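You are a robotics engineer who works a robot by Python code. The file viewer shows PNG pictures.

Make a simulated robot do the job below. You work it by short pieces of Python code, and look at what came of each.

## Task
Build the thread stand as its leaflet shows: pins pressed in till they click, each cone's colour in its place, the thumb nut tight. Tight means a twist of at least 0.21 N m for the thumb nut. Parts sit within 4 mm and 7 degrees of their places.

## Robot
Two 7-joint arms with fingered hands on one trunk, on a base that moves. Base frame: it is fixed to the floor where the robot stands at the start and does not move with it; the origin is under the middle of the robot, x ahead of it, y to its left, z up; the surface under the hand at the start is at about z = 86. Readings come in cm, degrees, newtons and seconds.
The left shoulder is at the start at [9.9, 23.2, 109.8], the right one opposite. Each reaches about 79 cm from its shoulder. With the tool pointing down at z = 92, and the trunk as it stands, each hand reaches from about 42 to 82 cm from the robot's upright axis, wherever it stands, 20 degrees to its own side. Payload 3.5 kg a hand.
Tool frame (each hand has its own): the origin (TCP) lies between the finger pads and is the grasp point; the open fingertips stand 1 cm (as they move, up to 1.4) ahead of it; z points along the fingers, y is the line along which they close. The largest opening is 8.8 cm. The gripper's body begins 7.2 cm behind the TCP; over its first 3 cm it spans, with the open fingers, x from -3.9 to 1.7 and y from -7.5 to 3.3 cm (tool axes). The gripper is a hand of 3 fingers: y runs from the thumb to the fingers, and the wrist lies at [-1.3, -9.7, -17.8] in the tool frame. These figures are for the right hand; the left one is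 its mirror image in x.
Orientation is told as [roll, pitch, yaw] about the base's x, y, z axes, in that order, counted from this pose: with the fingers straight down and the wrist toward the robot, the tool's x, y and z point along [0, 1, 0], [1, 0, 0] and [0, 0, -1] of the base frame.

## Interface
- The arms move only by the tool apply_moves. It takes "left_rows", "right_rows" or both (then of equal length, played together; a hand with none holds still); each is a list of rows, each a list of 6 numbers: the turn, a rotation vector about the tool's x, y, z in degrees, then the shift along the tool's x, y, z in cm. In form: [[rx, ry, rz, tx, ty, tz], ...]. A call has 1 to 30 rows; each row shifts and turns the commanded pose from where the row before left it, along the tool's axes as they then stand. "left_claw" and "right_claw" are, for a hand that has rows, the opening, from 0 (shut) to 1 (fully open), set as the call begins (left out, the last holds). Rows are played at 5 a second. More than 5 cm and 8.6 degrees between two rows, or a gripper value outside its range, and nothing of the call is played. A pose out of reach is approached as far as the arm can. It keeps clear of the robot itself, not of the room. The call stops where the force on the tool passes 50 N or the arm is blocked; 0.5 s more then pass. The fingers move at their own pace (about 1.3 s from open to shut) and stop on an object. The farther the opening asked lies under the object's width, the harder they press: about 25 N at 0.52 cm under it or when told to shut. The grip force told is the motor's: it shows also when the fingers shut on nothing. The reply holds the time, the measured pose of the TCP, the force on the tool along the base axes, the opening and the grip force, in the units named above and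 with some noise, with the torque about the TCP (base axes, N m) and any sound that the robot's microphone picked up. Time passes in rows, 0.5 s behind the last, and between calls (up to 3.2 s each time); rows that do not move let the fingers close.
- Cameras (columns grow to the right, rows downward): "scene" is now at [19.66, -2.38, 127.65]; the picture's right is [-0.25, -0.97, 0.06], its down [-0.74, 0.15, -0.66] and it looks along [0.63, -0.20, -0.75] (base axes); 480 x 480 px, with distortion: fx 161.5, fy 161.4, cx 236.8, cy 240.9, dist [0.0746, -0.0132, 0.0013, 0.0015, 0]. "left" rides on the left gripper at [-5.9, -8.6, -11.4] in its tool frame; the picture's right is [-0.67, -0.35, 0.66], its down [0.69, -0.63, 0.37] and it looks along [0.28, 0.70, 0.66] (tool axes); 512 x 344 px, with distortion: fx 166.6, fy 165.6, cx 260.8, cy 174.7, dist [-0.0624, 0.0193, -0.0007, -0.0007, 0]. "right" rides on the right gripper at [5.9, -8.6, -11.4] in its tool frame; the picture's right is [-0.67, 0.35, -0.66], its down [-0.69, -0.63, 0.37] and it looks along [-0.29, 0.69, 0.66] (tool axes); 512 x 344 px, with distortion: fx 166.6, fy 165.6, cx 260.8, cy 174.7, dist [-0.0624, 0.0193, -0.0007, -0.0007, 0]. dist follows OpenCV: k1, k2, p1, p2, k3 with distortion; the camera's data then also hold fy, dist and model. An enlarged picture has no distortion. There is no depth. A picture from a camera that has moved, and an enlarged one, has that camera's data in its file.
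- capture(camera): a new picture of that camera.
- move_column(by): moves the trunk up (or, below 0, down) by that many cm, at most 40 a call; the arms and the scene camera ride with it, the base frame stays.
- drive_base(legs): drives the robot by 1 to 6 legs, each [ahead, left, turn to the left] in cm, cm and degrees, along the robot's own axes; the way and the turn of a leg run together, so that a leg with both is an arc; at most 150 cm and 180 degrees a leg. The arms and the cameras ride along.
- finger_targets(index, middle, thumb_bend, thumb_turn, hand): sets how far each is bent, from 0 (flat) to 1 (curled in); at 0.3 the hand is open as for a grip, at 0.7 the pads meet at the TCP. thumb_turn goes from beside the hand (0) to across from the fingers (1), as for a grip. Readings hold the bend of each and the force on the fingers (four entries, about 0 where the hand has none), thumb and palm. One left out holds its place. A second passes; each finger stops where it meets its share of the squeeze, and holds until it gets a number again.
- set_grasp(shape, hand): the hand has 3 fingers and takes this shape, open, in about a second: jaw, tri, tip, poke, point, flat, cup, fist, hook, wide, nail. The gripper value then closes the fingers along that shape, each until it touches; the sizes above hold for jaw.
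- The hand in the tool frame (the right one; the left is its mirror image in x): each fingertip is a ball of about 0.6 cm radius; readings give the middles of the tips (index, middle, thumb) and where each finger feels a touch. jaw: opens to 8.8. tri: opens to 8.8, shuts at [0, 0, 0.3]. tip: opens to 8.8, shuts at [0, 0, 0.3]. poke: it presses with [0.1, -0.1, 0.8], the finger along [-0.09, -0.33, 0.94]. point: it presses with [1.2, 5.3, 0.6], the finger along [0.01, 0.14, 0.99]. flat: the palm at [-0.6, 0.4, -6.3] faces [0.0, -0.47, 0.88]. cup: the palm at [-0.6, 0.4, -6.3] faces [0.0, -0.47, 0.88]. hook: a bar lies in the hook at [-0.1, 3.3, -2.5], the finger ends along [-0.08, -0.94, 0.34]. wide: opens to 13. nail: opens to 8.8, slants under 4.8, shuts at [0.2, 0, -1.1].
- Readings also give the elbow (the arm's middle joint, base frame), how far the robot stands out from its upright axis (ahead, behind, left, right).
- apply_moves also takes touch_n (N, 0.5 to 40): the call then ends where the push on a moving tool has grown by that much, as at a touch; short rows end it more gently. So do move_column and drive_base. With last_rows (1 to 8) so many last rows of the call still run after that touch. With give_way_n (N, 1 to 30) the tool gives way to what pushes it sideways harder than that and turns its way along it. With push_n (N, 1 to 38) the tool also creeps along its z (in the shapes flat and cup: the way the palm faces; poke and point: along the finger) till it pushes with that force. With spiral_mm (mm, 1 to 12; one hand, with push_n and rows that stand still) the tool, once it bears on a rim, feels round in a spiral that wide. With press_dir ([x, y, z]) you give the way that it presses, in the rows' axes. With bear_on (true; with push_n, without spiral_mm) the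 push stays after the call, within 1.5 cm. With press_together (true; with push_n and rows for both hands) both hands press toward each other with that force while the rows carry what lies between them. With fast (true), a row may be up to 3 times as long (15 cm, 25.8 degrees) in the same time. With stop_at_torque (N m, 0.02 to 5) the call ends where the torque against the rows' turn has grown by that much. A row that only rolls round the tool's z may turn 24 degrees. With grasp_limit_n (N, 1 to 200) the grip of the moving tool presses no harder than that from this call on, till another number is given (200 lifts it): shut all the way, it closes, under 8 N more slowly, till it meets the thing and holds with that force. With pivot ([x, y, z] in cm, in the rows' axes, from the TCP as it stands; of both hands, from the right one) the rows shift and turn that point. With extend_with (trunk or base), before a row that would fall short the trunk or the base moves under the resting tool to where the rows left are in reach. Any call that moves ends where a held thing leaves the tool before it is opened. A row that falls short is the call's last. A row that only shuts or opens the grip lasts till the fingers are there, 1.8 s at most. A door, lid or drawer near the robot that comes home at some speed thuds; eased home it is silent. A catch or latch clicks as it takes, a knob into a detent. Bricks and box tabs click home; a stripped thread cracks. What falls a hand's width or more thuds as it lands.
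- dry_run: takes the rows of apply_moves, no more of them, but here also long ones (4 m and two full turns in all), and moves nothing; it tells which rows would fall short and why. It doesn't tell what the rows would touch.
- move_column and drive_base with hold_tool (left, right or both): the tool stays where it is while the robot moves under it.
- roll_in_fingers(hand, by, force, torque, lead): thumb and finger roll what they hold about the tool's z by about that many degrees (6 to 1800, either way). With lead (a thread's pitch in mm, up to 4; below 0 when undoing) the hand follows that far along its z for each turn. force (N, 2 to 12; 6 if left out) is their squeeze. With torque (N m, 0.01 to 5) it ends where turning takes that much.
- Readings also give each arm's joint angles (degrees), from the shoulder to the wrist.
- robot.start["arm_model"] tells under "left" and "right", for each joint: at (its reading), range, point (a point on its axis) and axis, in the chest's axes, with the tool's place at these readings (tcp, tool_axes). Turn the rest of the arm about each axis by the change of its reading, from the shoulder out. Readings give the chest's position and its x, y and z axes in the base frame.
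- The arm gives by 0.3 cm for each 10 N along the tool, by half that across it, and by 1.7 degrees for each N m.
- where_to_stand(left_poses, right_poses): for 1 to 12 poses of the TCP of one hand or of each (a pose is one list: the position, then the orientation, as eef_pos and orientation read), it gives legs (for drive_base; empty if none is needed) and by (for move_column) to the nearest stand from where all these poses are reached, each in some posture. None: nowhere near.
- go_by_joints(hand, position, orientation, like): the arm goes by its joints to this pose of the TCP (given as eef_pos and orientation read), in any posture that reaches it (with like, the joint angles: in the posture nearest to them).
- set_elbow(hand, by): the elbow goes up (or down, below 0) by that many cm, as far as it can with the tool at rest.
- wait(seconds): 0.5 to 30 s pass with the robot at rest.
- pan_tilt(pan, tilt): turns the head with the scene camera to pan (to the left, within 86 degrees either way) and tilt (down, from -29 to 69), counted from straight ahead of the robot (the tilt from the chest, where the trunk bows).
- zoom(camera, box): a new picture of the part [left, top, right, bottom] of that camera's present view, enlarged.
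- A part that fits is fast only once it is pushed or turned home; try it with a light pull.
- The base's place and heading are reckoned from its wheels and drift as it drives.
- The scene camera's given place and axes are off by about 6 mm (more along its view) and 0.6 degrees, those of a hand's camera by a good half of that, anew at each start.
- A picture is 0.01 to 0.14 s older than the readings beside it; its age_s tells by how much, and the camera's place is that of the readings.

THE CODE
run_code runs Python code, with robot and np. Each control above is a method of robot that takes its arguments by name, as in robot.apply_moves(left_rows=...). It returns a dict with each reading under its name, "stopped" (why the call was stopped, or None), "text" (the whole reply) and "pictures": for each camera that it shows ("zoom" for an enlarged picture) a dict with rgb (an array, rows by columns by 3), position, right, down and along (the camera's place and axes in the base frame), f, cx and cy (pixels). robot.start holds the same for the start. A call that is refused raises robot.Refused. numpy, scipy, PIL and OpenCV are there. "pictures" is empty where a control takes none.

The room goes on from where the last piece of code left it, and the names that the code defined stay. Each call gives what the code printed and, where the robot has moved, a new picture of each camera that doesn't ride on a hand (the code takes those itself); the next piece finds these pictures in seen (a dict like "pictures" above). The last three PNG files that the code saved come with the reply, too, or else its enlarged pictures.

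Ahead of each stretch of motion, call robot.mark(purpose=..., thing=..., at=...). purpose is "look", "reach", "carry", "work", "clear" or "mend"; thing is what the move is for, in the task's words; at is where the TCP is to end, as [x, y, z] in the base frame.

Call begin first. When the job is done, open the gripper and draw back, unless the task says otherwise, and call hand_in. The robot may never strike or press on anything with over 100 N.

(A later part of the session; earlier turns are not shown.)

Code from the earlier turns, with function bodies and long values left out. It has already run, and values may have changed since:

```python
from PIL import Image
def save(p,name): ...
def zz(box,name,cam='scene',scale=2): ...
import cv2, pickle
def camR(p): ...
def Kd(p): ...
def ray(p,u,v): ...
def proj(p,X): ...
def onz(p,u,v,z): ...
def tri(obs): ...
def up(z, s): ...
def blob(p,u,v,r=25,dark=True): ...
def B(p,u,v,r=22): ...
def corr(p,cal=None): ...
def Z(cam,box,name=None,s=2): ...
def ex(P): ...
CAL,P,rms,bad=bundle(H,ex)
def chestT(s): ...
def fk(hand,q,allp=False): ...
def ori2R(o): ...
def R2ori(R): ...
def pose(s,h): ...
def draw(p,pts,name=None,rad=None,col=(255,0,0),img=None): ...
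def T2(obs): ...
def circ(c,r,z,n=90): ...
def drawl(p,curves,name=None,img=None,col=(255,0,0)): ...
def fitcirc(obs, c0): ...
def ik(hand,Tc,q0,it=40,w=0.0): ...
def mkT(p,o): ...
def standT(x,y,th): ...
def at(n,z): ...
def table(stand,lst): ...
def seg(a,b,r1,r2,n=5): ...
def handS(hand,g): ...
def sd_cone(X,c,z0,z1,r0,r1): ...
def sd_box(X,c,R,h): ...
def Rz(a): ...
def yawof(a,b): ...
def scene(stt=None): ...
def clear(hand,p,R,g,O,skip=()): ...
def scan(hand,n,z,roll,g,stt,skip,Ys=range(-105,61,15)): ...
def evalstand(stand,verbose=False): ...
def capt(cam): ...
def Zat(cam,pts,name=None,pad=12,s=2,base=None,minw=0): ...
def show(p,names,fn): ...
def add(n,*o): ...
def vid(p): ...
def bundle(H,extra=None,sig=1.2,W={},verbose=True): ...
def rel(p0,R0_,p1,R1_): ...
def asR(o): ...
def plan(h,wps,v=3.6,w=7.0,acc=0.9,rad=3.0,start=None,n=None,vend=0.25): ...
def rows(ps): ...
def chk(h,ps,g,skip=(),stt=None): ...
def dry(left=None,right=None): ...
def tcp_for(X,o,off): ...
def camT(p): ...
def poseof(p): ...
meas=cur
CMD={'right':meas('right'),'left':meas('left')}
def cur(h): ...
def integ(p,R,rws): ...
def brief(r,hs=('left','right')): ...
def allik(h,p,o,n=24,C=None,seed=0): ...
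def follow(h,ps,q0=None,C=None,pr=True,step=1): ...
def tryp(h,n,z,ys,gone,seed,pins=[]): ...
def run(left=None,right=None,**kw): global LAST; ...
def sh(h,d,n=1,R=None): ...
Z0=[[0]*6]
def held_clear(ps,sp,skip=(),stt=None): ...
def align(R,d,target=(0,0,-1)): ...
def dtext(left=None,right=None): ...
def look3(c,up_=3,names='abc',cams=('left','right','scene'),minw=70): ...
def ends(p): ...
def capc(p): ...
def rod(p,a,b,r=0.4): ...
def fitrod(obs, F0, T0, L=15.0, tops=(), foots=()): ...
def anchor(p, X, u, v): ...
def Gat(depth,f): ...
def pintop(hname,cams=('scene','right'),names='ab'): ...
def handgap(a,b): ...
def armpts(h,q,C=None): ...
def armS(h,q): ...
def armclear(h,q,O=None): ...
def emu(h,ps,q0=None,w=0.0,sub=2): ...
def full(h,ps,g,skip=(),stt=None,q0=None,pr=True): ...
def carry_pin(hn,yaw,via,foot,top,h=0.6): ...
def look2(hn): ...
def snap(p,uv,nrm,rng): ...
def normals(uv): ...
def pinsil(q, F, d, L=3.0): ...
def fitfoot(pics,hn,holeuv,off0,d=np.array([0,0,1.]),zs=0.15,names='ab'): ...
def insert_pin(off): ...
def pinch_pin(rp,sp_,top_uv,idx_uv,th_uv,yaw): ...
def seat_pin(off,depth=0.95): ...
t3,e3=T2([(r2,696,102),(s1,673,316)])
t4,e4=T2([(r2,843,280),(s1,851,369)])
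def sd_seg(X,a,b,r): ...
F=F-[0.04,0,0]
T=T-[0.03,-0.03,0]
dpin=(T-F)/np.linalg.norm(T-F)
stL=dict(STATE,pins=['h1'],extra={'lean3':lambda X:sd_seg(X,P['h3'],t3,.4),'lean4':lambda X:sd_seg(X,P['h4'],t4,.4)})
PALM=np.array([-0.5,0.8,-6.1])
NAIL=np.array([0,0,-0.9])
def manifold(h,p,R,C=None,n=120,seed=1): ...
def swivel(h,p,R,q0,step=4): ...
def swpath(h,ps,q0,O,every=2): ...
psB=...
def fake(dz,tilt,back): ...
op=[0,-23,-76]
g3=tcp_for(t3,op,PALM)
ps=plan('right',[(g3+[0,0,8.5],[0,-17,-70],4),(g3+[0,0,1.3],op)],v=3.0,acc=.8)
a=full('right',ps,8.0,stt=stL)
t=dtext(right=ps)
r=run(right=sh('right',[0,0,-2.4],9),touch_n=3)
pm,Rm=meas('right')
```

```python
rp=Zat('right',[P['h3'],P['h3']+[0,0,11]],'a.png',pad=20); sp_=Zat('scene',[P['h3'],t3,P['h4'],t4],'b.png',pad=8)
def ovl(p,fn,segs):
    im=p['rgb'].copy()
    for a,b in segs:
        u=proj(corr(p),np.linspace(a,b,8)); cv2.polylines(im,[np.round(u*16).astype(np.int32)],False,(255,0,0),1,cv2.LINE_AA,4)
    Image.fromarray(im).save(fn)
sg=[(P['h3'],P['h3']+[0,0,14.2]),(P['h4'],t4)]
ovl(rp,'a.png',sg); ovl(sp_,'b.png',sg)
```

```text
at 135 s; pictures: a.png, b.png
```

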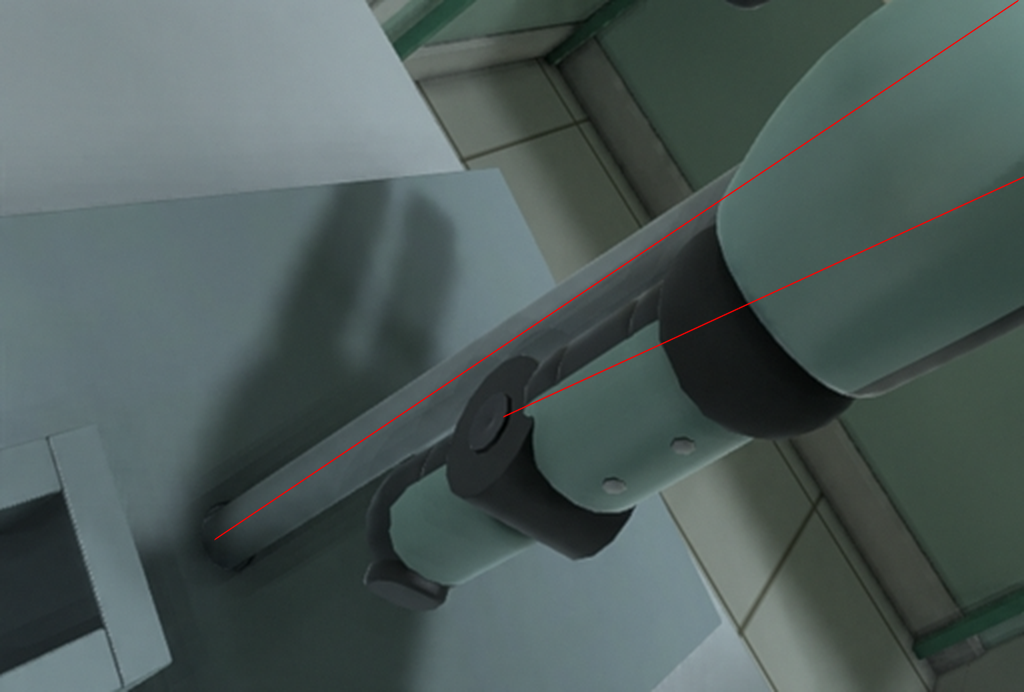

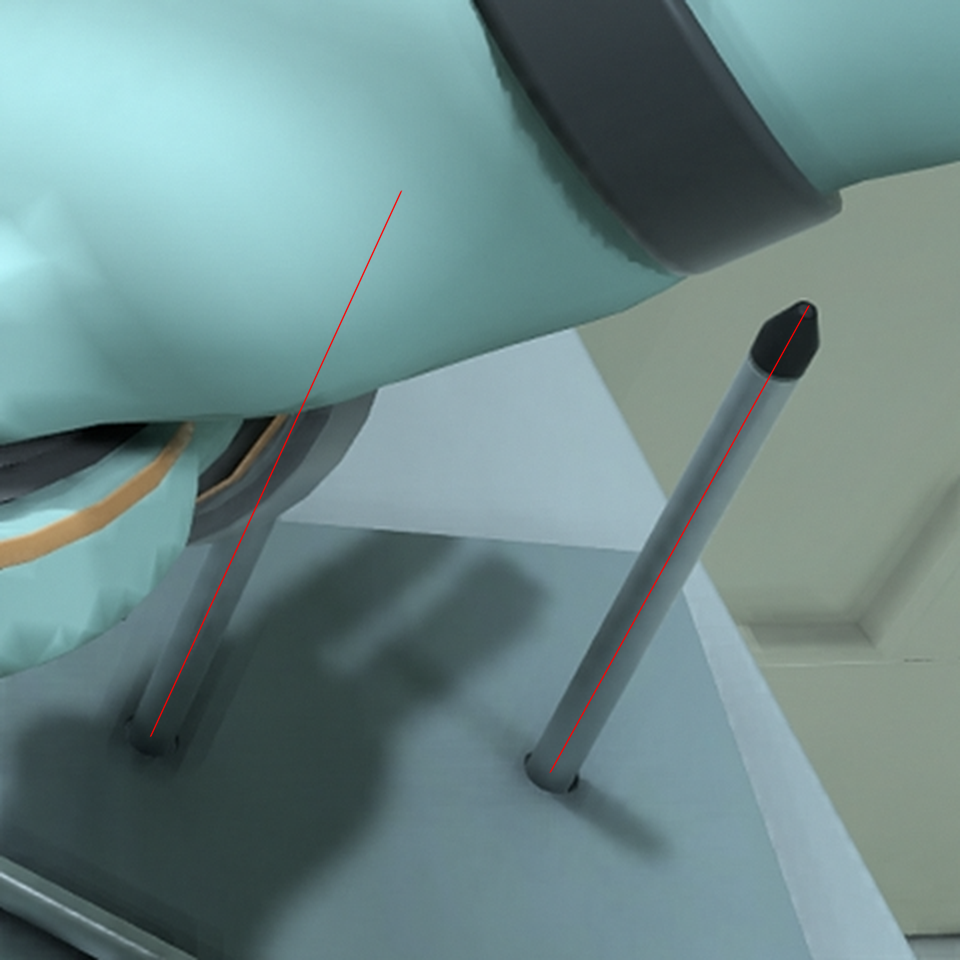

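```python
r=run(right=sh('right',[0,0,-1.9],11),touch_n=27)
print(r['text'][-500:]); print(r['right_finger forces'])
```

```text
R [ 52.73 -29.    94.76] [  0.3 -22.6 -75.9] F [0.8, 0.8, 9.2] M [0.18, 0.04, -0.01] gap 8.73 gf 0.0 ff [0.0, 0.0, 0.0, 10.5] q [ 117   48 -124  118 -156  119  -66]
   tips [[0.57, 4.87, 0.17], [-0.91, 5.01, 0.3], [0.0, -5.01, 0.13]] touch None
   t 137.6 chest z 114.91 stopped: None ['heard: snap', 'stops so far: 1']
   cam pose [ 52.64 -29.12  94.74] [  0.23 -22.59 -76.03] minus cmd [0.15 0.16 0.36] [0.27 0.09 0.17]
0.0, -5.01, 0.13]]
right_joint angles: [117.1, 48.1, -124.1, 118.1, -155.6, 119.4, -65.9]
right_elbow: [36.72, -31.6, 127.48]
right joints allow a turn about the tool's z of: [260.0, -50.0]
trunk travel left (down, up): [-22.6, 22.9]
robot x, y, heading: [12.54, 9.41, -15.3]
stands out: [55.7, 25.0, 59.2, 39.7]
chest position: [13.95, 8.71, 114.91]
chest axes: [[0.9545, -0.2625, -0.1413], [0.2649, 0.9643, -0.0016], [0.1367, -0.0359, 0.99]]
head pan, tilt: [-4.9, 36.0]
heard: snap
stops so far: 1
[0.0, 0.0, 0.0, 0.1, 0.0, 10.5]
at 138 s; pictures: scene
```

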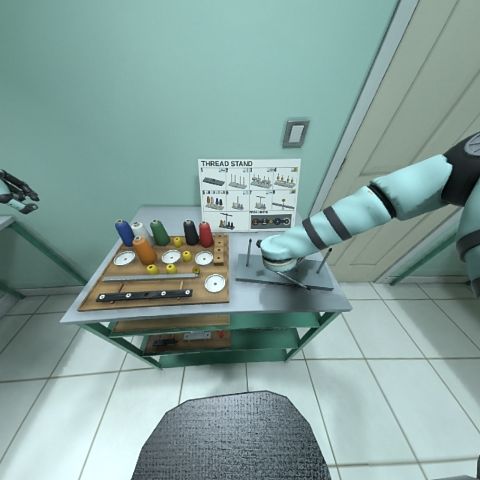

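```python
stL['pins']=['h1','h3']; stL['extra'].pop('lean3',None)
p0,R0_=cur('right'); PALM2=np.array([-0.6,0.9,-6.55])
best=None
for yw in (-76,-70,-82):
  for lift in (4.5,6):
    o4=[0,-23,yw]; g4=tcp_for(t4,o4,PALM2); g4b=tcp_for(P['h4']+[0,0,14.15],o4,PALM2)
    xt=R0_[:,0]
    ps=plan('right',[(p0+[0,0,lift]-xt*0.6,R0_,2.0),(g4+[0,0,lift-1.2]+xt*.6,o4,2.0),(g4+[0,0,0.8],o4)],v=2.6,acc=.8)
    pe=ps+[(g4,ori2R(o4)),(g4b,ori2R(o4)),(g4b-[0,0,1.4],ori2R(o4))]
    print(yw,lift,[clear('right',p,R,8.8,scene(stL))[:1][0] for p,R in ps],[clear('right',p,R,8.8,scene(stL),('lean4',)) for p,R in pe[-3:]],dtext(right=pe)); full('right',pe,8.8,stt=stL,skip=('lean4',))
```

```text
-76 4.5 [-1.1, -0.3, 1.3, 1.2, 0.7, 1.0, 1.6, 1.1, 0.5] [(2.0, 'pin@h3', 36), (2.4, 'pin@h3', 42), (1.9, 'pin@h3', 42)] every row is in reach
right rows 11 hand ((-1.1, 'pin@h3', 45), 0) arm ((3.1, 'pin@h3'), 11) joint margin (2, 5, 11) ikerr 0.0 end q [ 118   60 -131  124 -162  114  -66]
-76 6 [-1.1, -0.4, 1.2, 1.5, 1.2, 0.9, 1.3, 1.8, 1.6, 1.1, 0.5] [(2.0, 'pin@h3', 36), (2.4, 'pin@h3', 42), (1.9, 'pin@h3', 42)] every row is in reach
right rows 13 hand ((-1.1, 'pin@h3', 45), 0) arm ((3.1, 'pin@h3'), 13) joint margin (2, 5, 13) ikerr 0.0 end q [ 118   60 -131  124 -162  114  -66]
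-70 4.5 [-1.1, -0.3, 1.3, 1.2, 0.8, 1.2, 1.9, 1.1, 0.5] [(2.3, 'pin@h3', 36), (2.7, 'pin@h3', 36), (2.5, 'pin@h3', 42)] every row is in reach
right rows 11 hand ((-1.1, 'pin@h3', 45), 0) arm ((3.7, 'lean4'), 11) joint margin (0, 5, 8) ikerr 0.0 end q [ 121   61 -135  127 -164  109  -64]
-70 6 [-1.1, -0.4, 1.2, 1.5, 1.3, 1.0, 1.5, 1.9, 1.6, 1.1, 0.5] [(2.3, 'pin@h3', 36), (2.7, 'pin@h3', 36), (2.5, 'pin@h3', 42)] every row is in reach
right rows 13 hand ((-1.1, 'pin@h3', 45), 0) arm ((3.7, 'lean4'), 13) joint margin (0, 5, 10) ikerr 0.0 end q [ 121   61 -135  127 -164  109  -64]
-82 4.5 [-1.1, -0.3, 1.4, 1.2, 0.6, 0.7, 1.3, 1.1, 0.5] [(1.6, 'pin@h3', 36), (1.9, 'pin@h3', 42), (1.4, 'pin@h3', 42)] every row is in reach
right rows 11 hand ((-1.1, 'pin@h3', 45), 0) arm ((2.4, 'pin@h3'), 11) joint margin (6, 5, 11) ikerr 0.0 end q [ 117   58 -129  121 -158  117  -66]
-82 6 [-1.1, -0.3, 1.2, 1.5, 1.2, 0.8, 1.0, 1.5, 1.6, 1.1, 0.5] [(1.6, 'pin@h3', 36), (1.9, 'pin@h3', 42), (1.4, 'pin@h3', 42)] every row is in reach
right rows 13 hand ((-1.1, 'pin@h3', 45), 0) arm ((2.4, 'pin@h3'), 13) joint margin (6, 5, 13) ikerr 0.0 end q [ 117   58 -129  121 -158  117  -66]
at 138 s; pictures: scene
```

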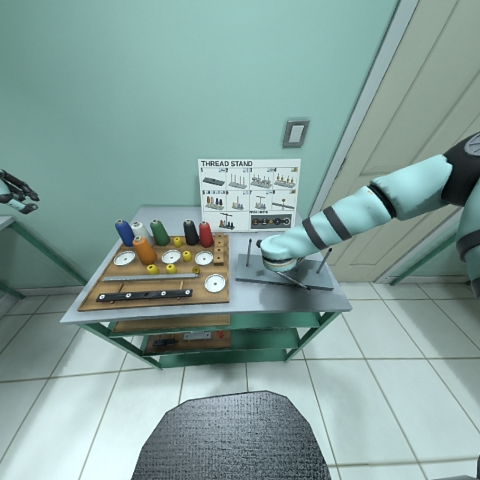

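```python
o4=[0,-23,-74]; g4=tcp_for(t4,o4,PALM2)
ps=plan('right',[(p0+[0,0,6.5]-xt*1.3,R0_,2.0),(g4+[0,0,5.0]+xt*.3,o4,2.0),(g4+[0,0,0.8],o4)],v=2.6,acc=.8)
print([clear('right',p,R,8.8,scene(stL))[0] for p,R in ps])
robot.mark(purpose='reach',thing='pin',at=list(g4))
r=run(right=ps)
if not r['stopped']:
    robot.mark(purpose='work',thing='pin',at=list(g4+[0.74,-2.07,-0.6]))
    r=run(right=sh('right',[0,0,-1.75],7),touch_n=3)
    pm,Rm=meas('right'); print('top in tool',Rm.T@(t4-pm))
rp=Zat('right',[P['h4'],P['h4']+[0,0,11],P['h3']+[0,0,13]],'a.png',pad=20); sp_=Zat('scene',[P['h3'],t3,P['h4'],t4],'b.png',pad=8)
sg=[(P['h3'],P['h3']+[0,0,13.4]),(P['h4'],t4)]
ovl(rp,'a.png',sg); ovl(sp_,'b.png',sg)
```

```text
[-1.1, -0.3, 1.2, 1.5, 1.5, 1.3, 1.7, 1.9, 1.5, 1.1, 0.5]
R [ 49.07 -33.73  96.69] [  0.  -23.1 -74. ] F [0.6, -0.1, 0.0] M [0.0, -0.01, -0.02] gap 8.73 gf 0.0 ff [0.0, 0.1, 0.0, 0.0] q [ 123   59 -131  128 -160  116  -66]
   tips [[0.57, 4.87, 0.17], [-0.91, 5.01, 0.3], [0.0, -5.01, 0.13]] touch None
   t 140.1 chest z 114.81 stopped: None ['stops so far: 1']
   cam pose [ 48.95 -33.62  96.66] [  0.04 -23.01 -74.08] minus cmd [0.08 0.08 0.03] [-0.   -0.04 -0.06]
R [ 49.02 -33.61  95.88] [  0.1 -23.  -74. ] F [0.4, -0.3, 0.2] M [0.0, 0.01, 0.03] gap 8.73 gf 0.1 ff [0.0, 0.0, 0.1, 0.3] q [ 121   58 -131  128 -161  116  -65]
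   tips [[0.57, 4.87, 0.17], [-0.91, 5.01, 0.3], [0.0, -5.01, 0.13]] touch None
   t 141.7 chest z 114.81 stopped: stopped in row 6 (right hand): the force on the tool changed by as much as was asked; the commanded pose now lies on the row's line, as far along as the tool got ['stops so far: 1', "stopped in row 6 (right hand): the force on the tool changed by as much as was asked; the commanded pose now lies on the row's line, as far along as the tool got"]
   cam pose [ 48.88 -33.44  95.91] [  0.13 -22.99 -74.16] minus cmd [0.01 0.26 1.03] [ 0.04 -0.11 -0.11]
top in tool [-0.67  1.09 -6.38]
at 142 s; pictures: scene, a.png, b.png
```

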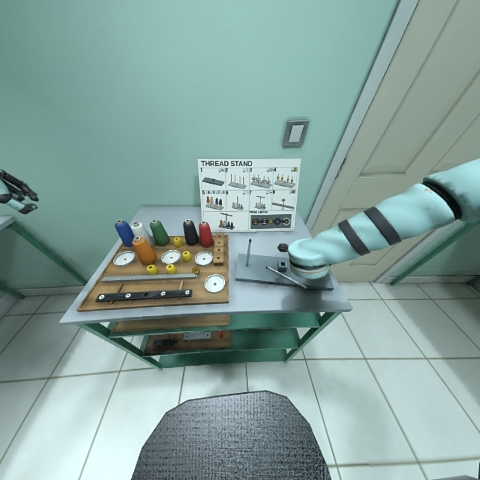

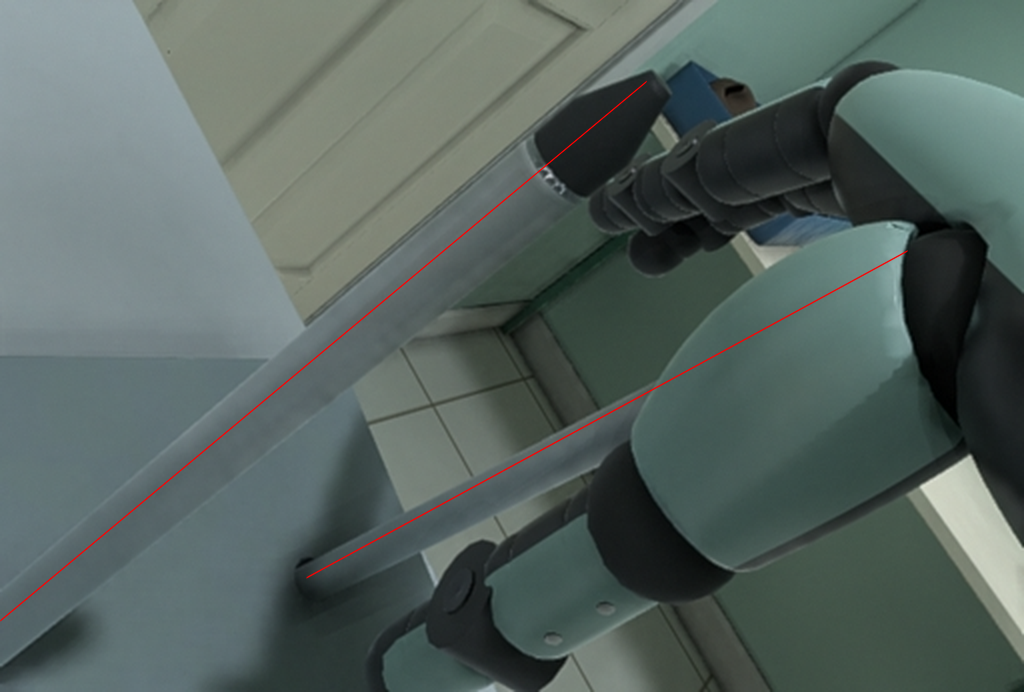

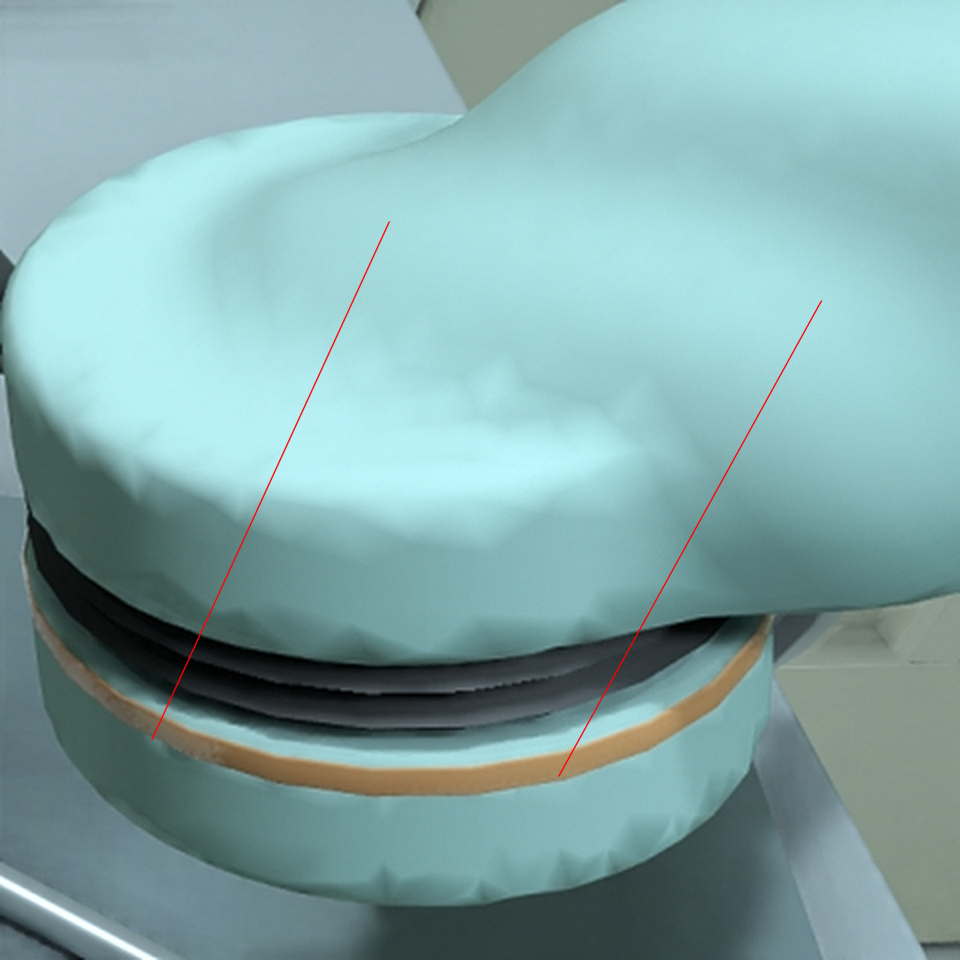

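```python
d=P['h4']-t4; d[2]=0
r=run(right=sh('right',[0,0,-0.2],1)+sh('right',d*0.2,2)+sh('right',d*0.8+[0,0,-0.05],4))
print(r['right_finger forces'])
rp=Zat('right',[P['h4'],P['h4']+[0,0,11]],'a.png',pad=20)
ovl(rp,'a.png',[(P['h4'],P['h4']+[0,0,14]),(P['h4'],t4)])
lp=Zat('left',[P['h4'],P['h4']+[0,0,14],P['h3']],'b.png',pad=8); ovl(lp,'b.png',[(P['h4'],P['h4']+[0,0,14]),(P['h4'],t4)])
```

```text
R [ 49.73 -35.64  95.75] [  0.1 -23.  -74. ] F [0.0, -0.3, 2.7] M [0.04, 0.06, -0.01] gap 8.73 gf 0.1 ff [0.0, 0.0, 0.0, 2.2] q [ 121   61 -133  125 -162  112  -66]
   tips [[0.57, 4.87, 0.17], [-0.91, 5.01, 0.3], [0.0, -5.01, 0.13]] touch None
   t 143.4 chest z 114.81 stopped: None ['stops so far: 1']
   cam pose [ 49.75 -35.55  95.79] [ -0.09 -22.96 -74.05] minus cmd [ 0.13 -0.04  0.12] [-0.02  0.2   0.02]
[0.0, 0.0, 0.0, 0.1, 0.0, 2.2]
at 143 s; pictures: scene, a.png, b.png
```

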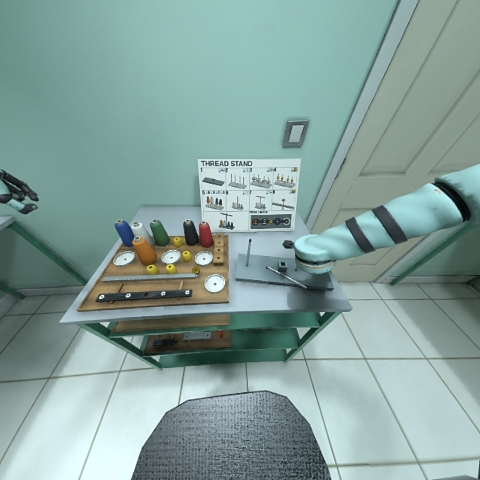

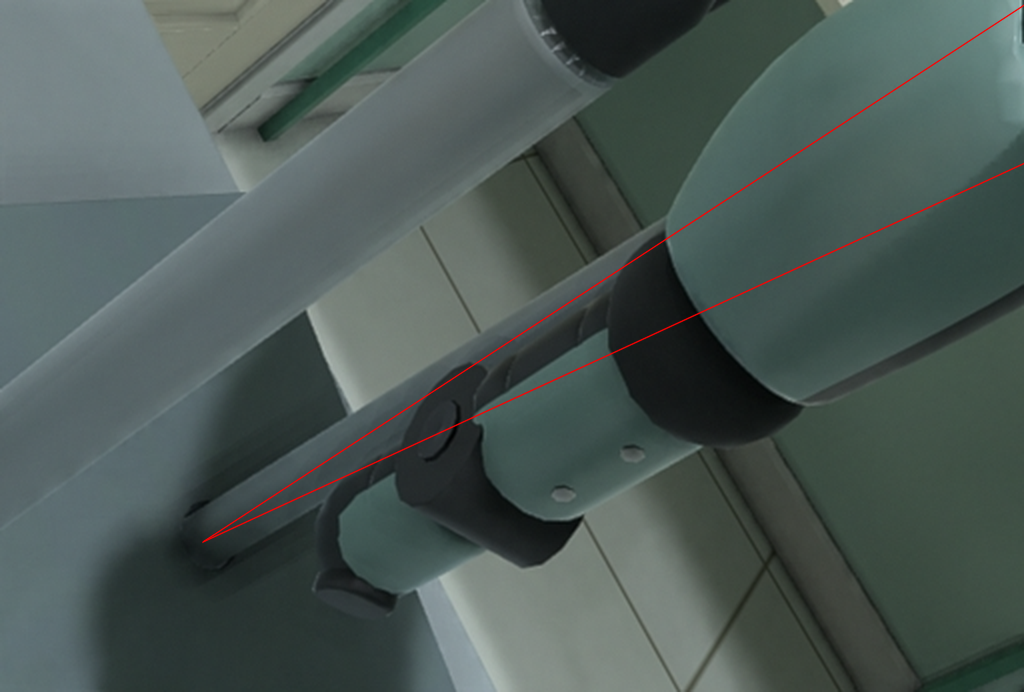

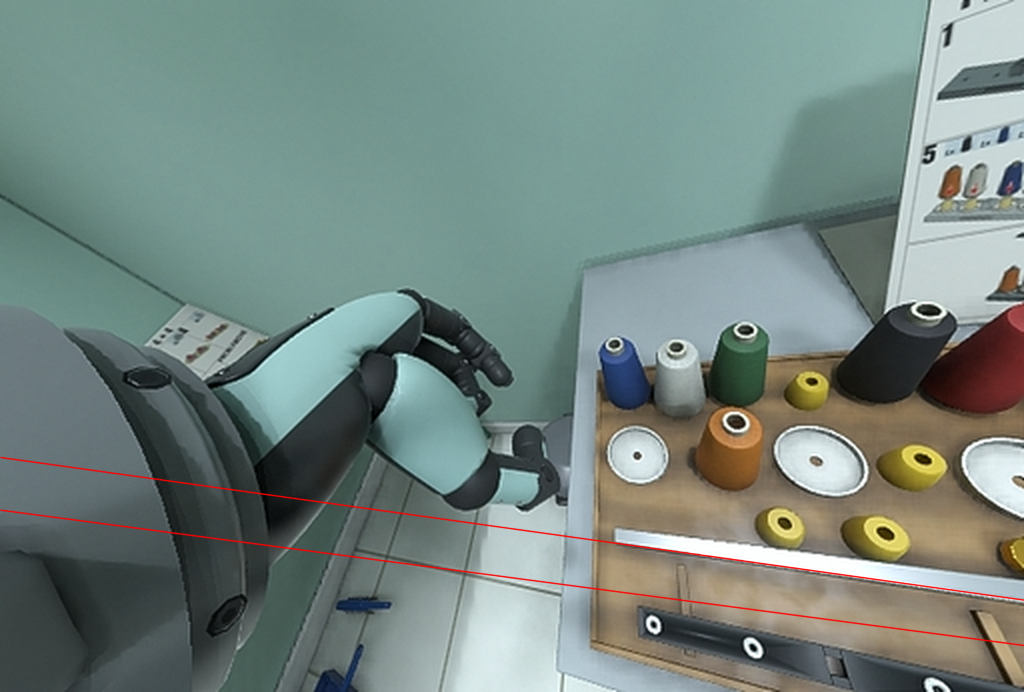

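```python
r=run(right=sh('right',[0,0,-1.45],8),touch_n=26)
print(r['right_finger forces'])
```

```text
R [ 49.77 -35.57  94.63] [  0.  -22.8 -73.9] F [0.1, 0.0, 14.3] M [0.31, 0.09, -0.01] gap 8.73 gf 0.2 ff [0.0, 0.0, 0.0, 16.0] q [ 119   60 -132  124 -162  112  -65]
   tips [[0.57, 4.87, 0.17], [-0.91, 5.01, 0.3], [0.0, -5.01, 0.13]] touch None
   t 145.5 chest z 114.75 stopped: None ['heard: snap', 'stops so far: 1']
   cam pose [ 49.76 -35.52  94.52] [  0.13 -22.62 -74.03] minus cmd [ 0.15 -0.01  0.31] [0.36 0.1  0.13]
[0.0, 0.0, 0.0, 0.0, 0.0, 16.0]
at 146 s; pictures: scene
```

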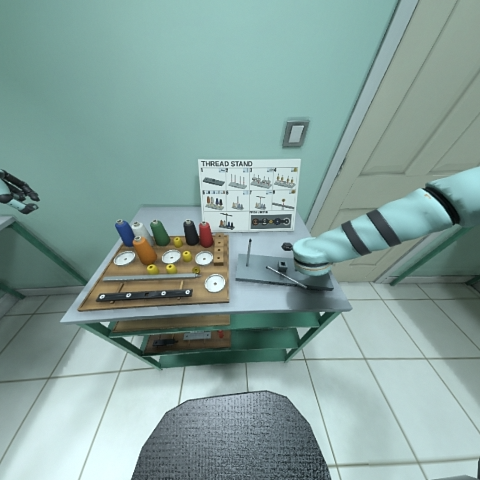

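```python
stL['pins']=['h1','h3','h4']; stL['extra'].pop('lean4',None)
s2=Zat('scene',[P['h2'],T,P['h1']],'a.png',pad=8); ovl(s2,'a.png',[(F,T)])
sG=8.5; Rg=ori2R([0,-3,-54.7]); gG=tcp_for(F+dpin*sG,Rg,NAIL); print(gG)
p0,R0_=cur('right')
park=([55,-45,111],[8,-20,-12])
psR=plan('right',[(p0+[0,0,10],[0,-18,-72],3),([53,-42,110],[3,-15,-45],5),park],v=3.5,acc=.9)
psL=plan('left',[([56,2,110],[-8,-3,-25],14),(gG+[-3,3.5,9.5],Rg,3),(gG+[0,0,2.6],Rg)],v=4.2,acc=.9)
full('right',psR,8.8,stt=stL); print([clear('right',p,R,8.8,scene(stL))[0] for p,R in psR])
a=full('left',psL+[(gG,Rg)],1.8,stt=stL,skip=('lying',)); qG=a['q']; print(dtext(left=psL,right=psR)); print(handgap(psL,psR))
Rc=ori2R(park[1]); cpos=np.array(park[0])+Rc@[5.9,-8.6,-11.4]
for X in (P['h2'],gG):
    d=Rc.T@(X-cpos); al=d@[-.29,.69,.66]; print(260+166*(d@[-.67,.35,-.66])/al,175+166*(d@[-.69,-.63,.37])/al)
```

```text
[ 48.98 -23.8   87.72]
right rows 16 hand ((-1.1, 'pin@h4', 45), 0) arm ((3.2, 'pin@h3'), 0) joint margin (2, 5, 0) ikerr 0.0 end q [ 134  104 -127  102  -89   31 -168]
[-1.1, -0.4, 1.4, 1.6, 1.9, 1.4, 1.9, 3.1, 4.5, 5.9, 7.1, 8.2, 9.1, 9.9, 10.6, 11.0, 11.2]
left rows 26 hand ((0.5, 'pin@h3', 6), 25) arm ((8.1, 'pin@h3'), 26) joint margin (15, 4, 9) ikerr 0.0 end q [ 81   3 -72  80  59 -80  81]
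every row is in reach
[48, 48, 46, 43, 40, 38, 38, 37, 36, 35, 34, 33, 32, 31, 30, 29, 27, 25, 23, 21, 19, 19, 20, 20, 20, 21]
-114.90997633392226 209.5864498993006
-181.44976358677656 316.3725221033626
at 146 s; pictures: scene, a.png
```

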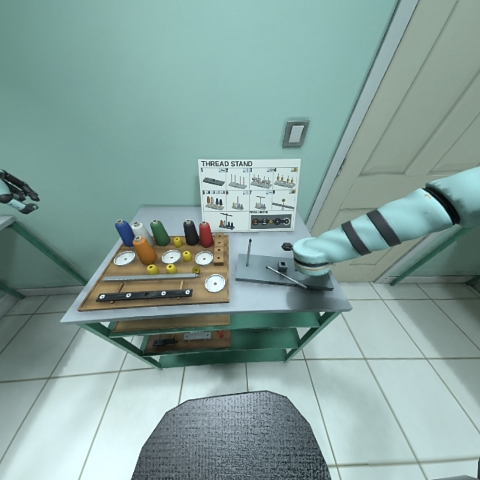

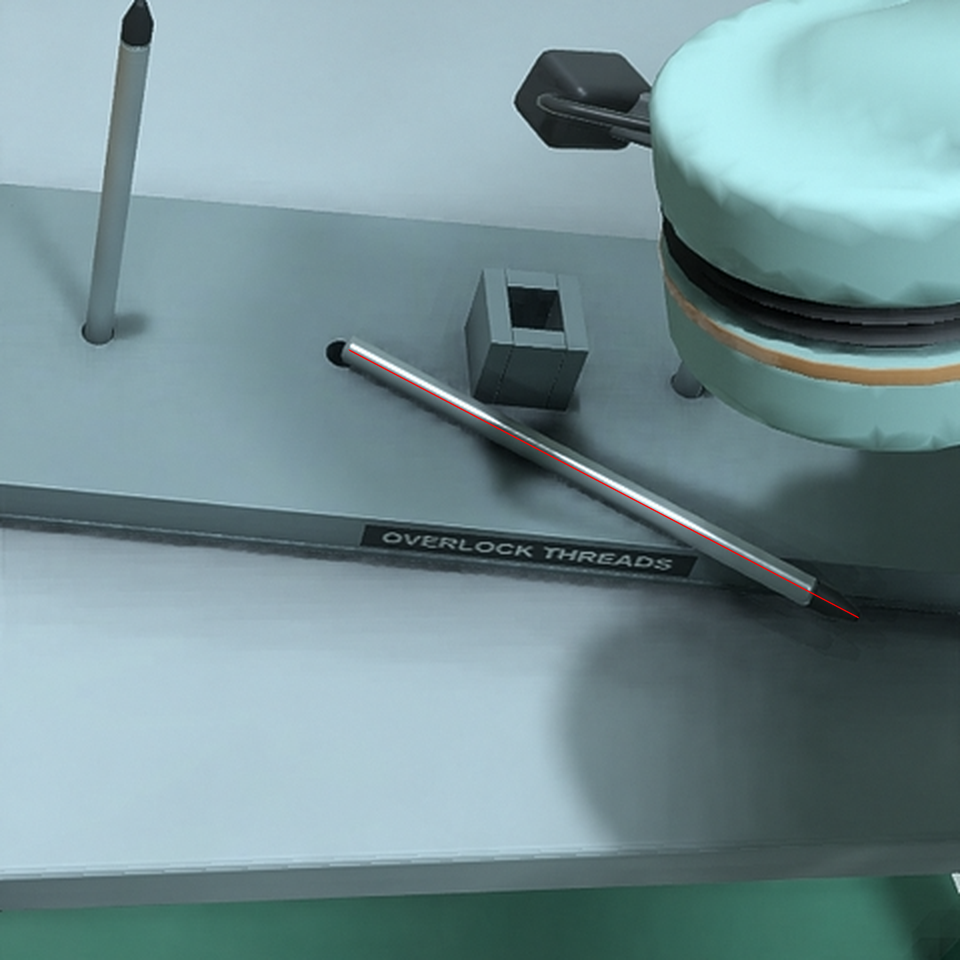

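```python
def campx(h,p,o,X):
    Rc=asR(o); s=1 if h=='right' else -1; cpos=np.array(p)+Rc@[5.9*s,-8.6,-11.4]; d=Rc.T@(np.array(X)-cpos); d[0]*=s
    al=d@[-.29,.69,.66]; return np.round([260+s*166*(d@[-.67,.35,-.66])/al,175+166*(d@[-.69,-.63,.37])/al]),cpos.round(1)
for park in (([60,-37,109],[22,-5,-30]),([61,-36,109],[25,0,-40]),([60,-34,110],[18,0,-45]),([62,-35,108],[30,0,-55])):
    psR=plan('right',[(p0+[0,0,11],[0,-18,-72],4),park],v=3.5,acc=.9)
    print(park,campx('right',*park,P['h2']),campx('right',*park,gG)[0]); full('right',psR[4:],8.8,stt=stL); print(handgap(psL,psR)[-6:],handgap(psB,psR[-1:])[::3],dtext(left=psL,right=psR))
```

```text
([60, -37, 109], [22, -5, -30]) (array([ 47., 320.]), array([ 52.2, -31.1, 121. ])) [ 72. 402.]
right rows 11 hand ((1.9, 'pin@h4', 27), 0) arm ((3.2, 'pin@h3'), 0) joint margin (2, 5, 0) ikerr 0.0 end q [ 117   87 -119  113 -134   38  -92]
[16, 15, 15, 15, 15, 15] [17, 14, 16, 17, 18, 19, 19, 19, 18, 17] every row is in reach
([61, -36, 109], [25, 0, -40]) (array([ 85., 345.]), array([ 54.8, -30.1, 121.8])) [130. 407.]
right rows 10 hand ((2.0, 'pin@h4', 27), 0) arm ((3.2, 'pin@h3'), 0) joint margin (2, 5, 0) ikerr 0.0 end q [ 114   82 -112  112 -134   50  -85]
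[16, 15, 14, 14, 15, 15] [17, 14, 16, 18, 19, 20, 20, 19, 17, 16] every row is in reach
([60, -34, 110], [18, 0, -45]) (array([ 92., 329.]), array([ 55.4, -26.4, 122.7])) [143. 376.]
right rows 9 hand ((2.0, 'pin@h4', 27), 0) arm ((3.2, 'pin@h3'), 0) joint margin (2, 5, 0) ikerr 0.0 end q [ 118   78 -112  115 -137   65  -86]
[14, 13, 13, 13, 14, 14] [16, 13, 14, 16, 17, 18, 18, 17, 15, 15] every row is in reach
([62, -35, 108], [30, 0, -55]) (array([122., 401.]), array([ 56.6, -28.3, 120.8])) [192. 440.]
right rows 10 hand ((1.9, 'pin@h4', 27), 0) arm ((3.2, 'pin@h3'), 0) joint margin (2, 5, 0) ikerr 0.0 end q [ 111   75 -108  111 -145   63  -67]
[15, 14, 14, 14, 14, 14] [16, 14, 15, 16, 17, 18, 18, 17, 16, 15] every row is in reach
at 146 s; pictures: scene
```

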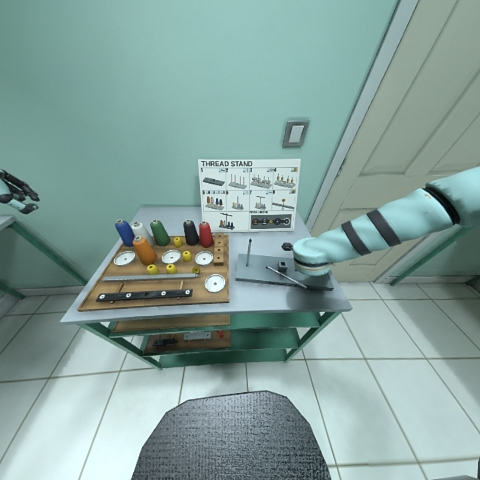

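```python
park=([61,-37,109],[25,0,-40])
psR=plan('right',[(p0+[0,0,11],[0,-18,-72],4),park],v=3.0,acc=.7)
psL=plan('left',[([56,2,110],[-8,-3,-25],14),(gG+[-3,3.5,9.5],Rg,3),(gG+[-0.25,0.35,2.8],Rg)],v=4.2,acc=.9)
robot.mark(purpose='mend',thing='pin',at=list(gG))
r=run(left=psL,right=psR,left_claw=0.22)
c=F+dpin*sG
lp=Zat('left',[F,T,c+[0,0,3]],'a.png',pad=8); rp=Zat('right',[F,T,c+[0,0,12],P['h3']],'b.png',pad=10); sp_=Zat('scene',[F,T,c+[0,0,10],P['h3']],'c.png',pad=8)
```

```text
L [ 48.46 -23.31  90.68] [  0.2  -3.1 -54.6] F [-0.7, 1.2, 0.1] M [-0.02, 0.05, 0.01] gap 1.99 gf 0.0 ff [0.1, 0.1, 0.0, 0.0] q [ 85   4 -71  84  63 -84  85]
   tips [[-0.15, 1.57, -1.1], [0.63, -0.34, -4.02], [-0.17, -1.56, -1.26]] touch None
R [ 61.03 -36.94 108.91] [ 25.    0.2 -39.7] F [-0.5, -0.6, -0.2] M [0.0, 0.02, 0.03] gap 8.73 gf 0.0 ff [0.1, 0.0, 0.1, 0.0] q [ 120   87 -111  102 -108   49 -115]
   tips [[0.57, 4.87, 0.17], [-0.91, 5.01, 0.3], [0.0, -5.01, 0.13]] touch None
   t 151.7 chest z 114.97 stopped: None ['stops so far: 1']
   cam pose [ 48.72 -23.35  90.48] [  0.17  -3.07 -54.59] minus cmd [-0.01  0.11 -0.04] [ 0.04 -0.18  0.12]
   cam pose [ 61.16 -36.92 108.77] [ 25.05   0.18 -39.71] minus cmd [ 0.16  0.08 -0.23] [0.15 0.11 0.29]
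at 152 s; pictures: scene, a.png, b.png, c.png
```

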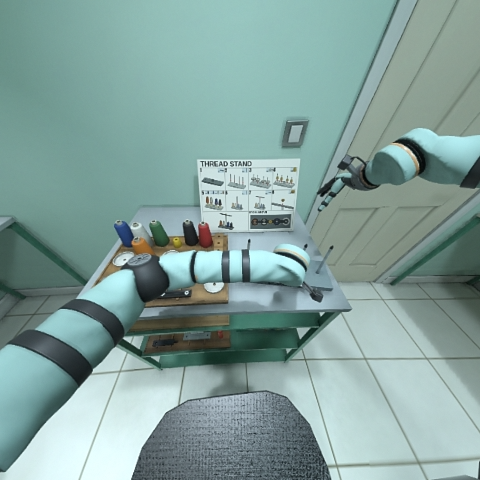

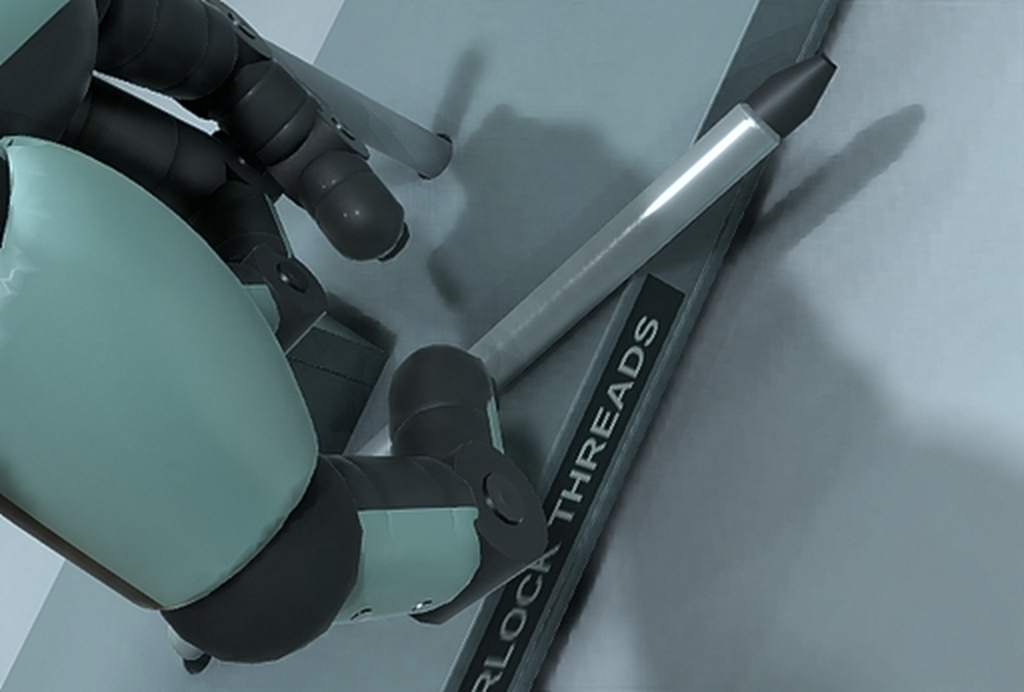

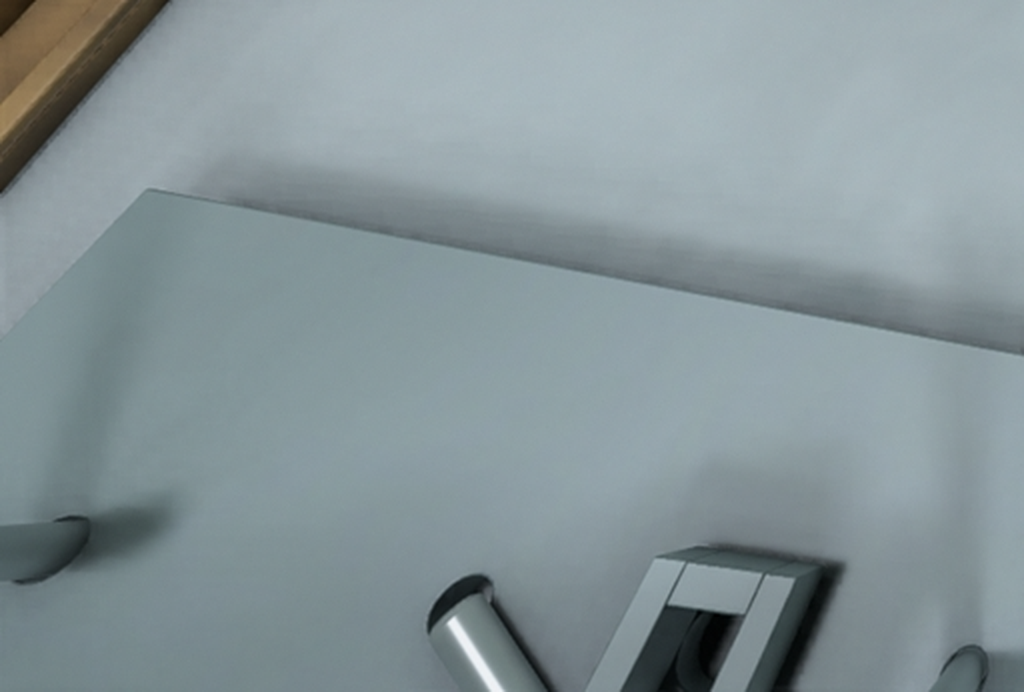

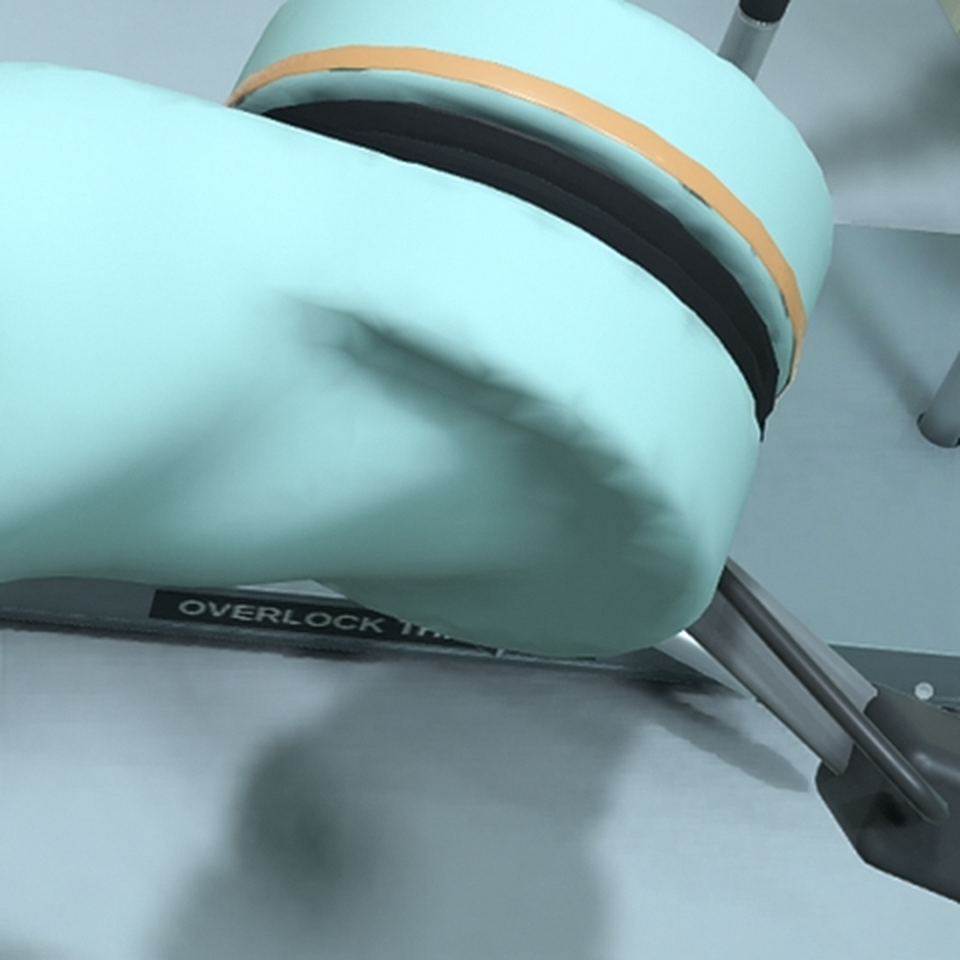

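```python
pm,Rm=poseof(lp); q=corr(lp)
for uv in ((828,62),(764,122),(490,368)):
    X=onz(q,*uv,88.62); print(X,Rm.T@(X-pm),(X-F)@dpin,(X-F)@np.cross([0,0,1],dpin))
X=onz(q,436,157,88.22); print(X-P['h3'],Rm.T@(X-pm))
ovl(lp,'a.png',[(F,T),(P['h3'],P['h3']+[0,0,10])])
print(cur('left')[0],pm,gG)
```

```text
[ 43.78 -27.3   88.62] [-6.33  0.26  1.85] 14.767898331775026 -0.09987351982586302
[ 44.73 -26.59  88.62] [-5.14  0.23  1.85] 13.580325949250385 -0.12864535562239984
[ 49.36 -23.34  88.62] [0.52 0.27 1.87] 7.919426219511177 -0.11214559217213618
[-0.04  0.13  0.  ] [-0.13  5.08  2.53]
[ 48.73 -23.45  90.52] [ 48.72 -23.35  90.48] [ 48.98 -23.8   87.72]
at 152 s; pictures: a.png
```

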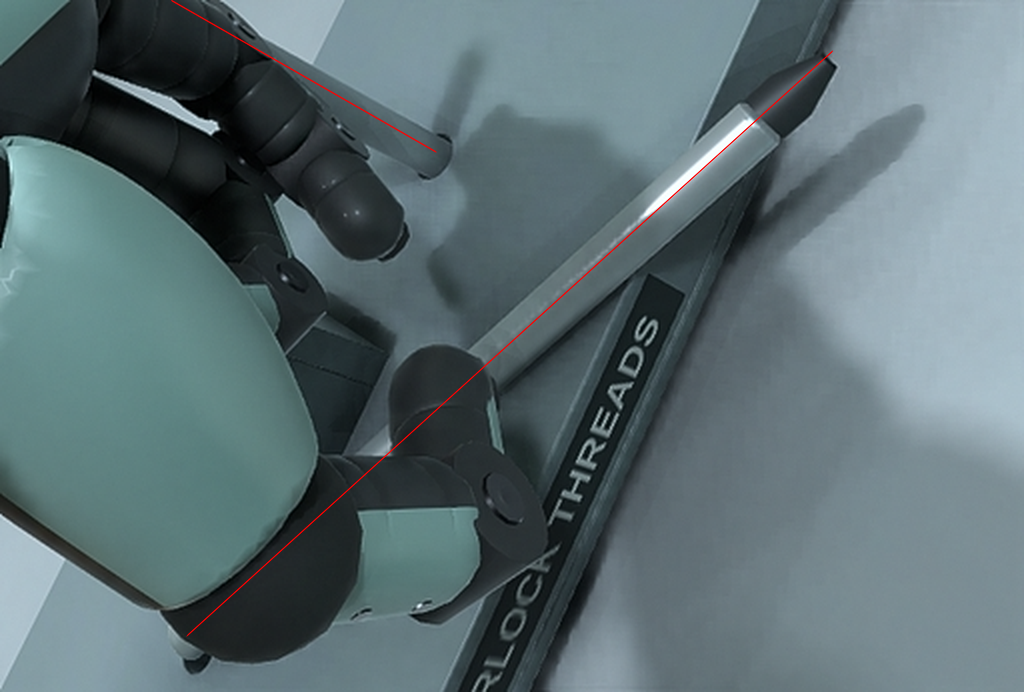

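```python
p0,R0_=cur('left'); yh=np.r_[R0_[:2,1],0]; yh/=np.linalg.norm(yh)
a=p0+yh*0.40-dpin*0.2
ps=plan('left',[(a+[0,0,-1.0],R0_,.6),(np.r_[a[:2],88.15],R0_)],v=.6,acc=.4)
r=run(left=ps,touch_n=3)
if not r['stopped']:
    r=run(left=Z0*5,push_n=3)
    lp=Zat('left',[F+dpin*6,T,c+[0,0,2]],'a.png',pad=12)
```

```text
L [ 48.92 -23.65  88.2 ] [  0.3  -3.1 -54.6] F [-0.1, -0.4, -0.2] M [0.02, -0.03, -0.03] gap 1.99 gf 0.1 ff [0.6, 0.1, 0.1, 0.0] q [ 83   3 -73  82  60 -81  83]
   tips [[-0.15, 1.57, -1.1], [0.63, -0.34, -4.02], [-0.17, -1.56, -1.26]] touch [[-0.28, 4.8, -3.3], None, None]
   t 153.3 chest z 114.97 stopped: None ['stops so far: 1']
   cam pose [ 49.05 -23.46  88.05] [  0.25  -2.99 -54.67] minus cmd [-0.08  0.21 -0.1 ] [ 0.15 -0.2   0.05]
L [ 48.93 -23.58  87.95] [  0.2  -3.  -54.6] F [0.05, 0.16, 1.25] M [0.02, 0.02, 0.0] gap 2.03 gf 0.0 ff [0.1, 0.0, 3.2, 0.0] q [ 82   3 -73  81  59 -80  83]
   tips [[-0.15, 1.57, -1.1], [0.63, -0.34, -4.02], [-0.17, -1.56, -1.26]] touch [None, None, [0.24, -1.33, -0.6]]
   t 154.8 chest z 114.97 stopped: None ['stops so far: 1']
   cam pose [ 48.88 -23.55  87.77] [  0.2   -2.97 -54.67] minus cmd [-0.25  0.12 -0.38] [ 0.14 -0.15  0.04]
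at 155 s; pictures: scene, a.png
```

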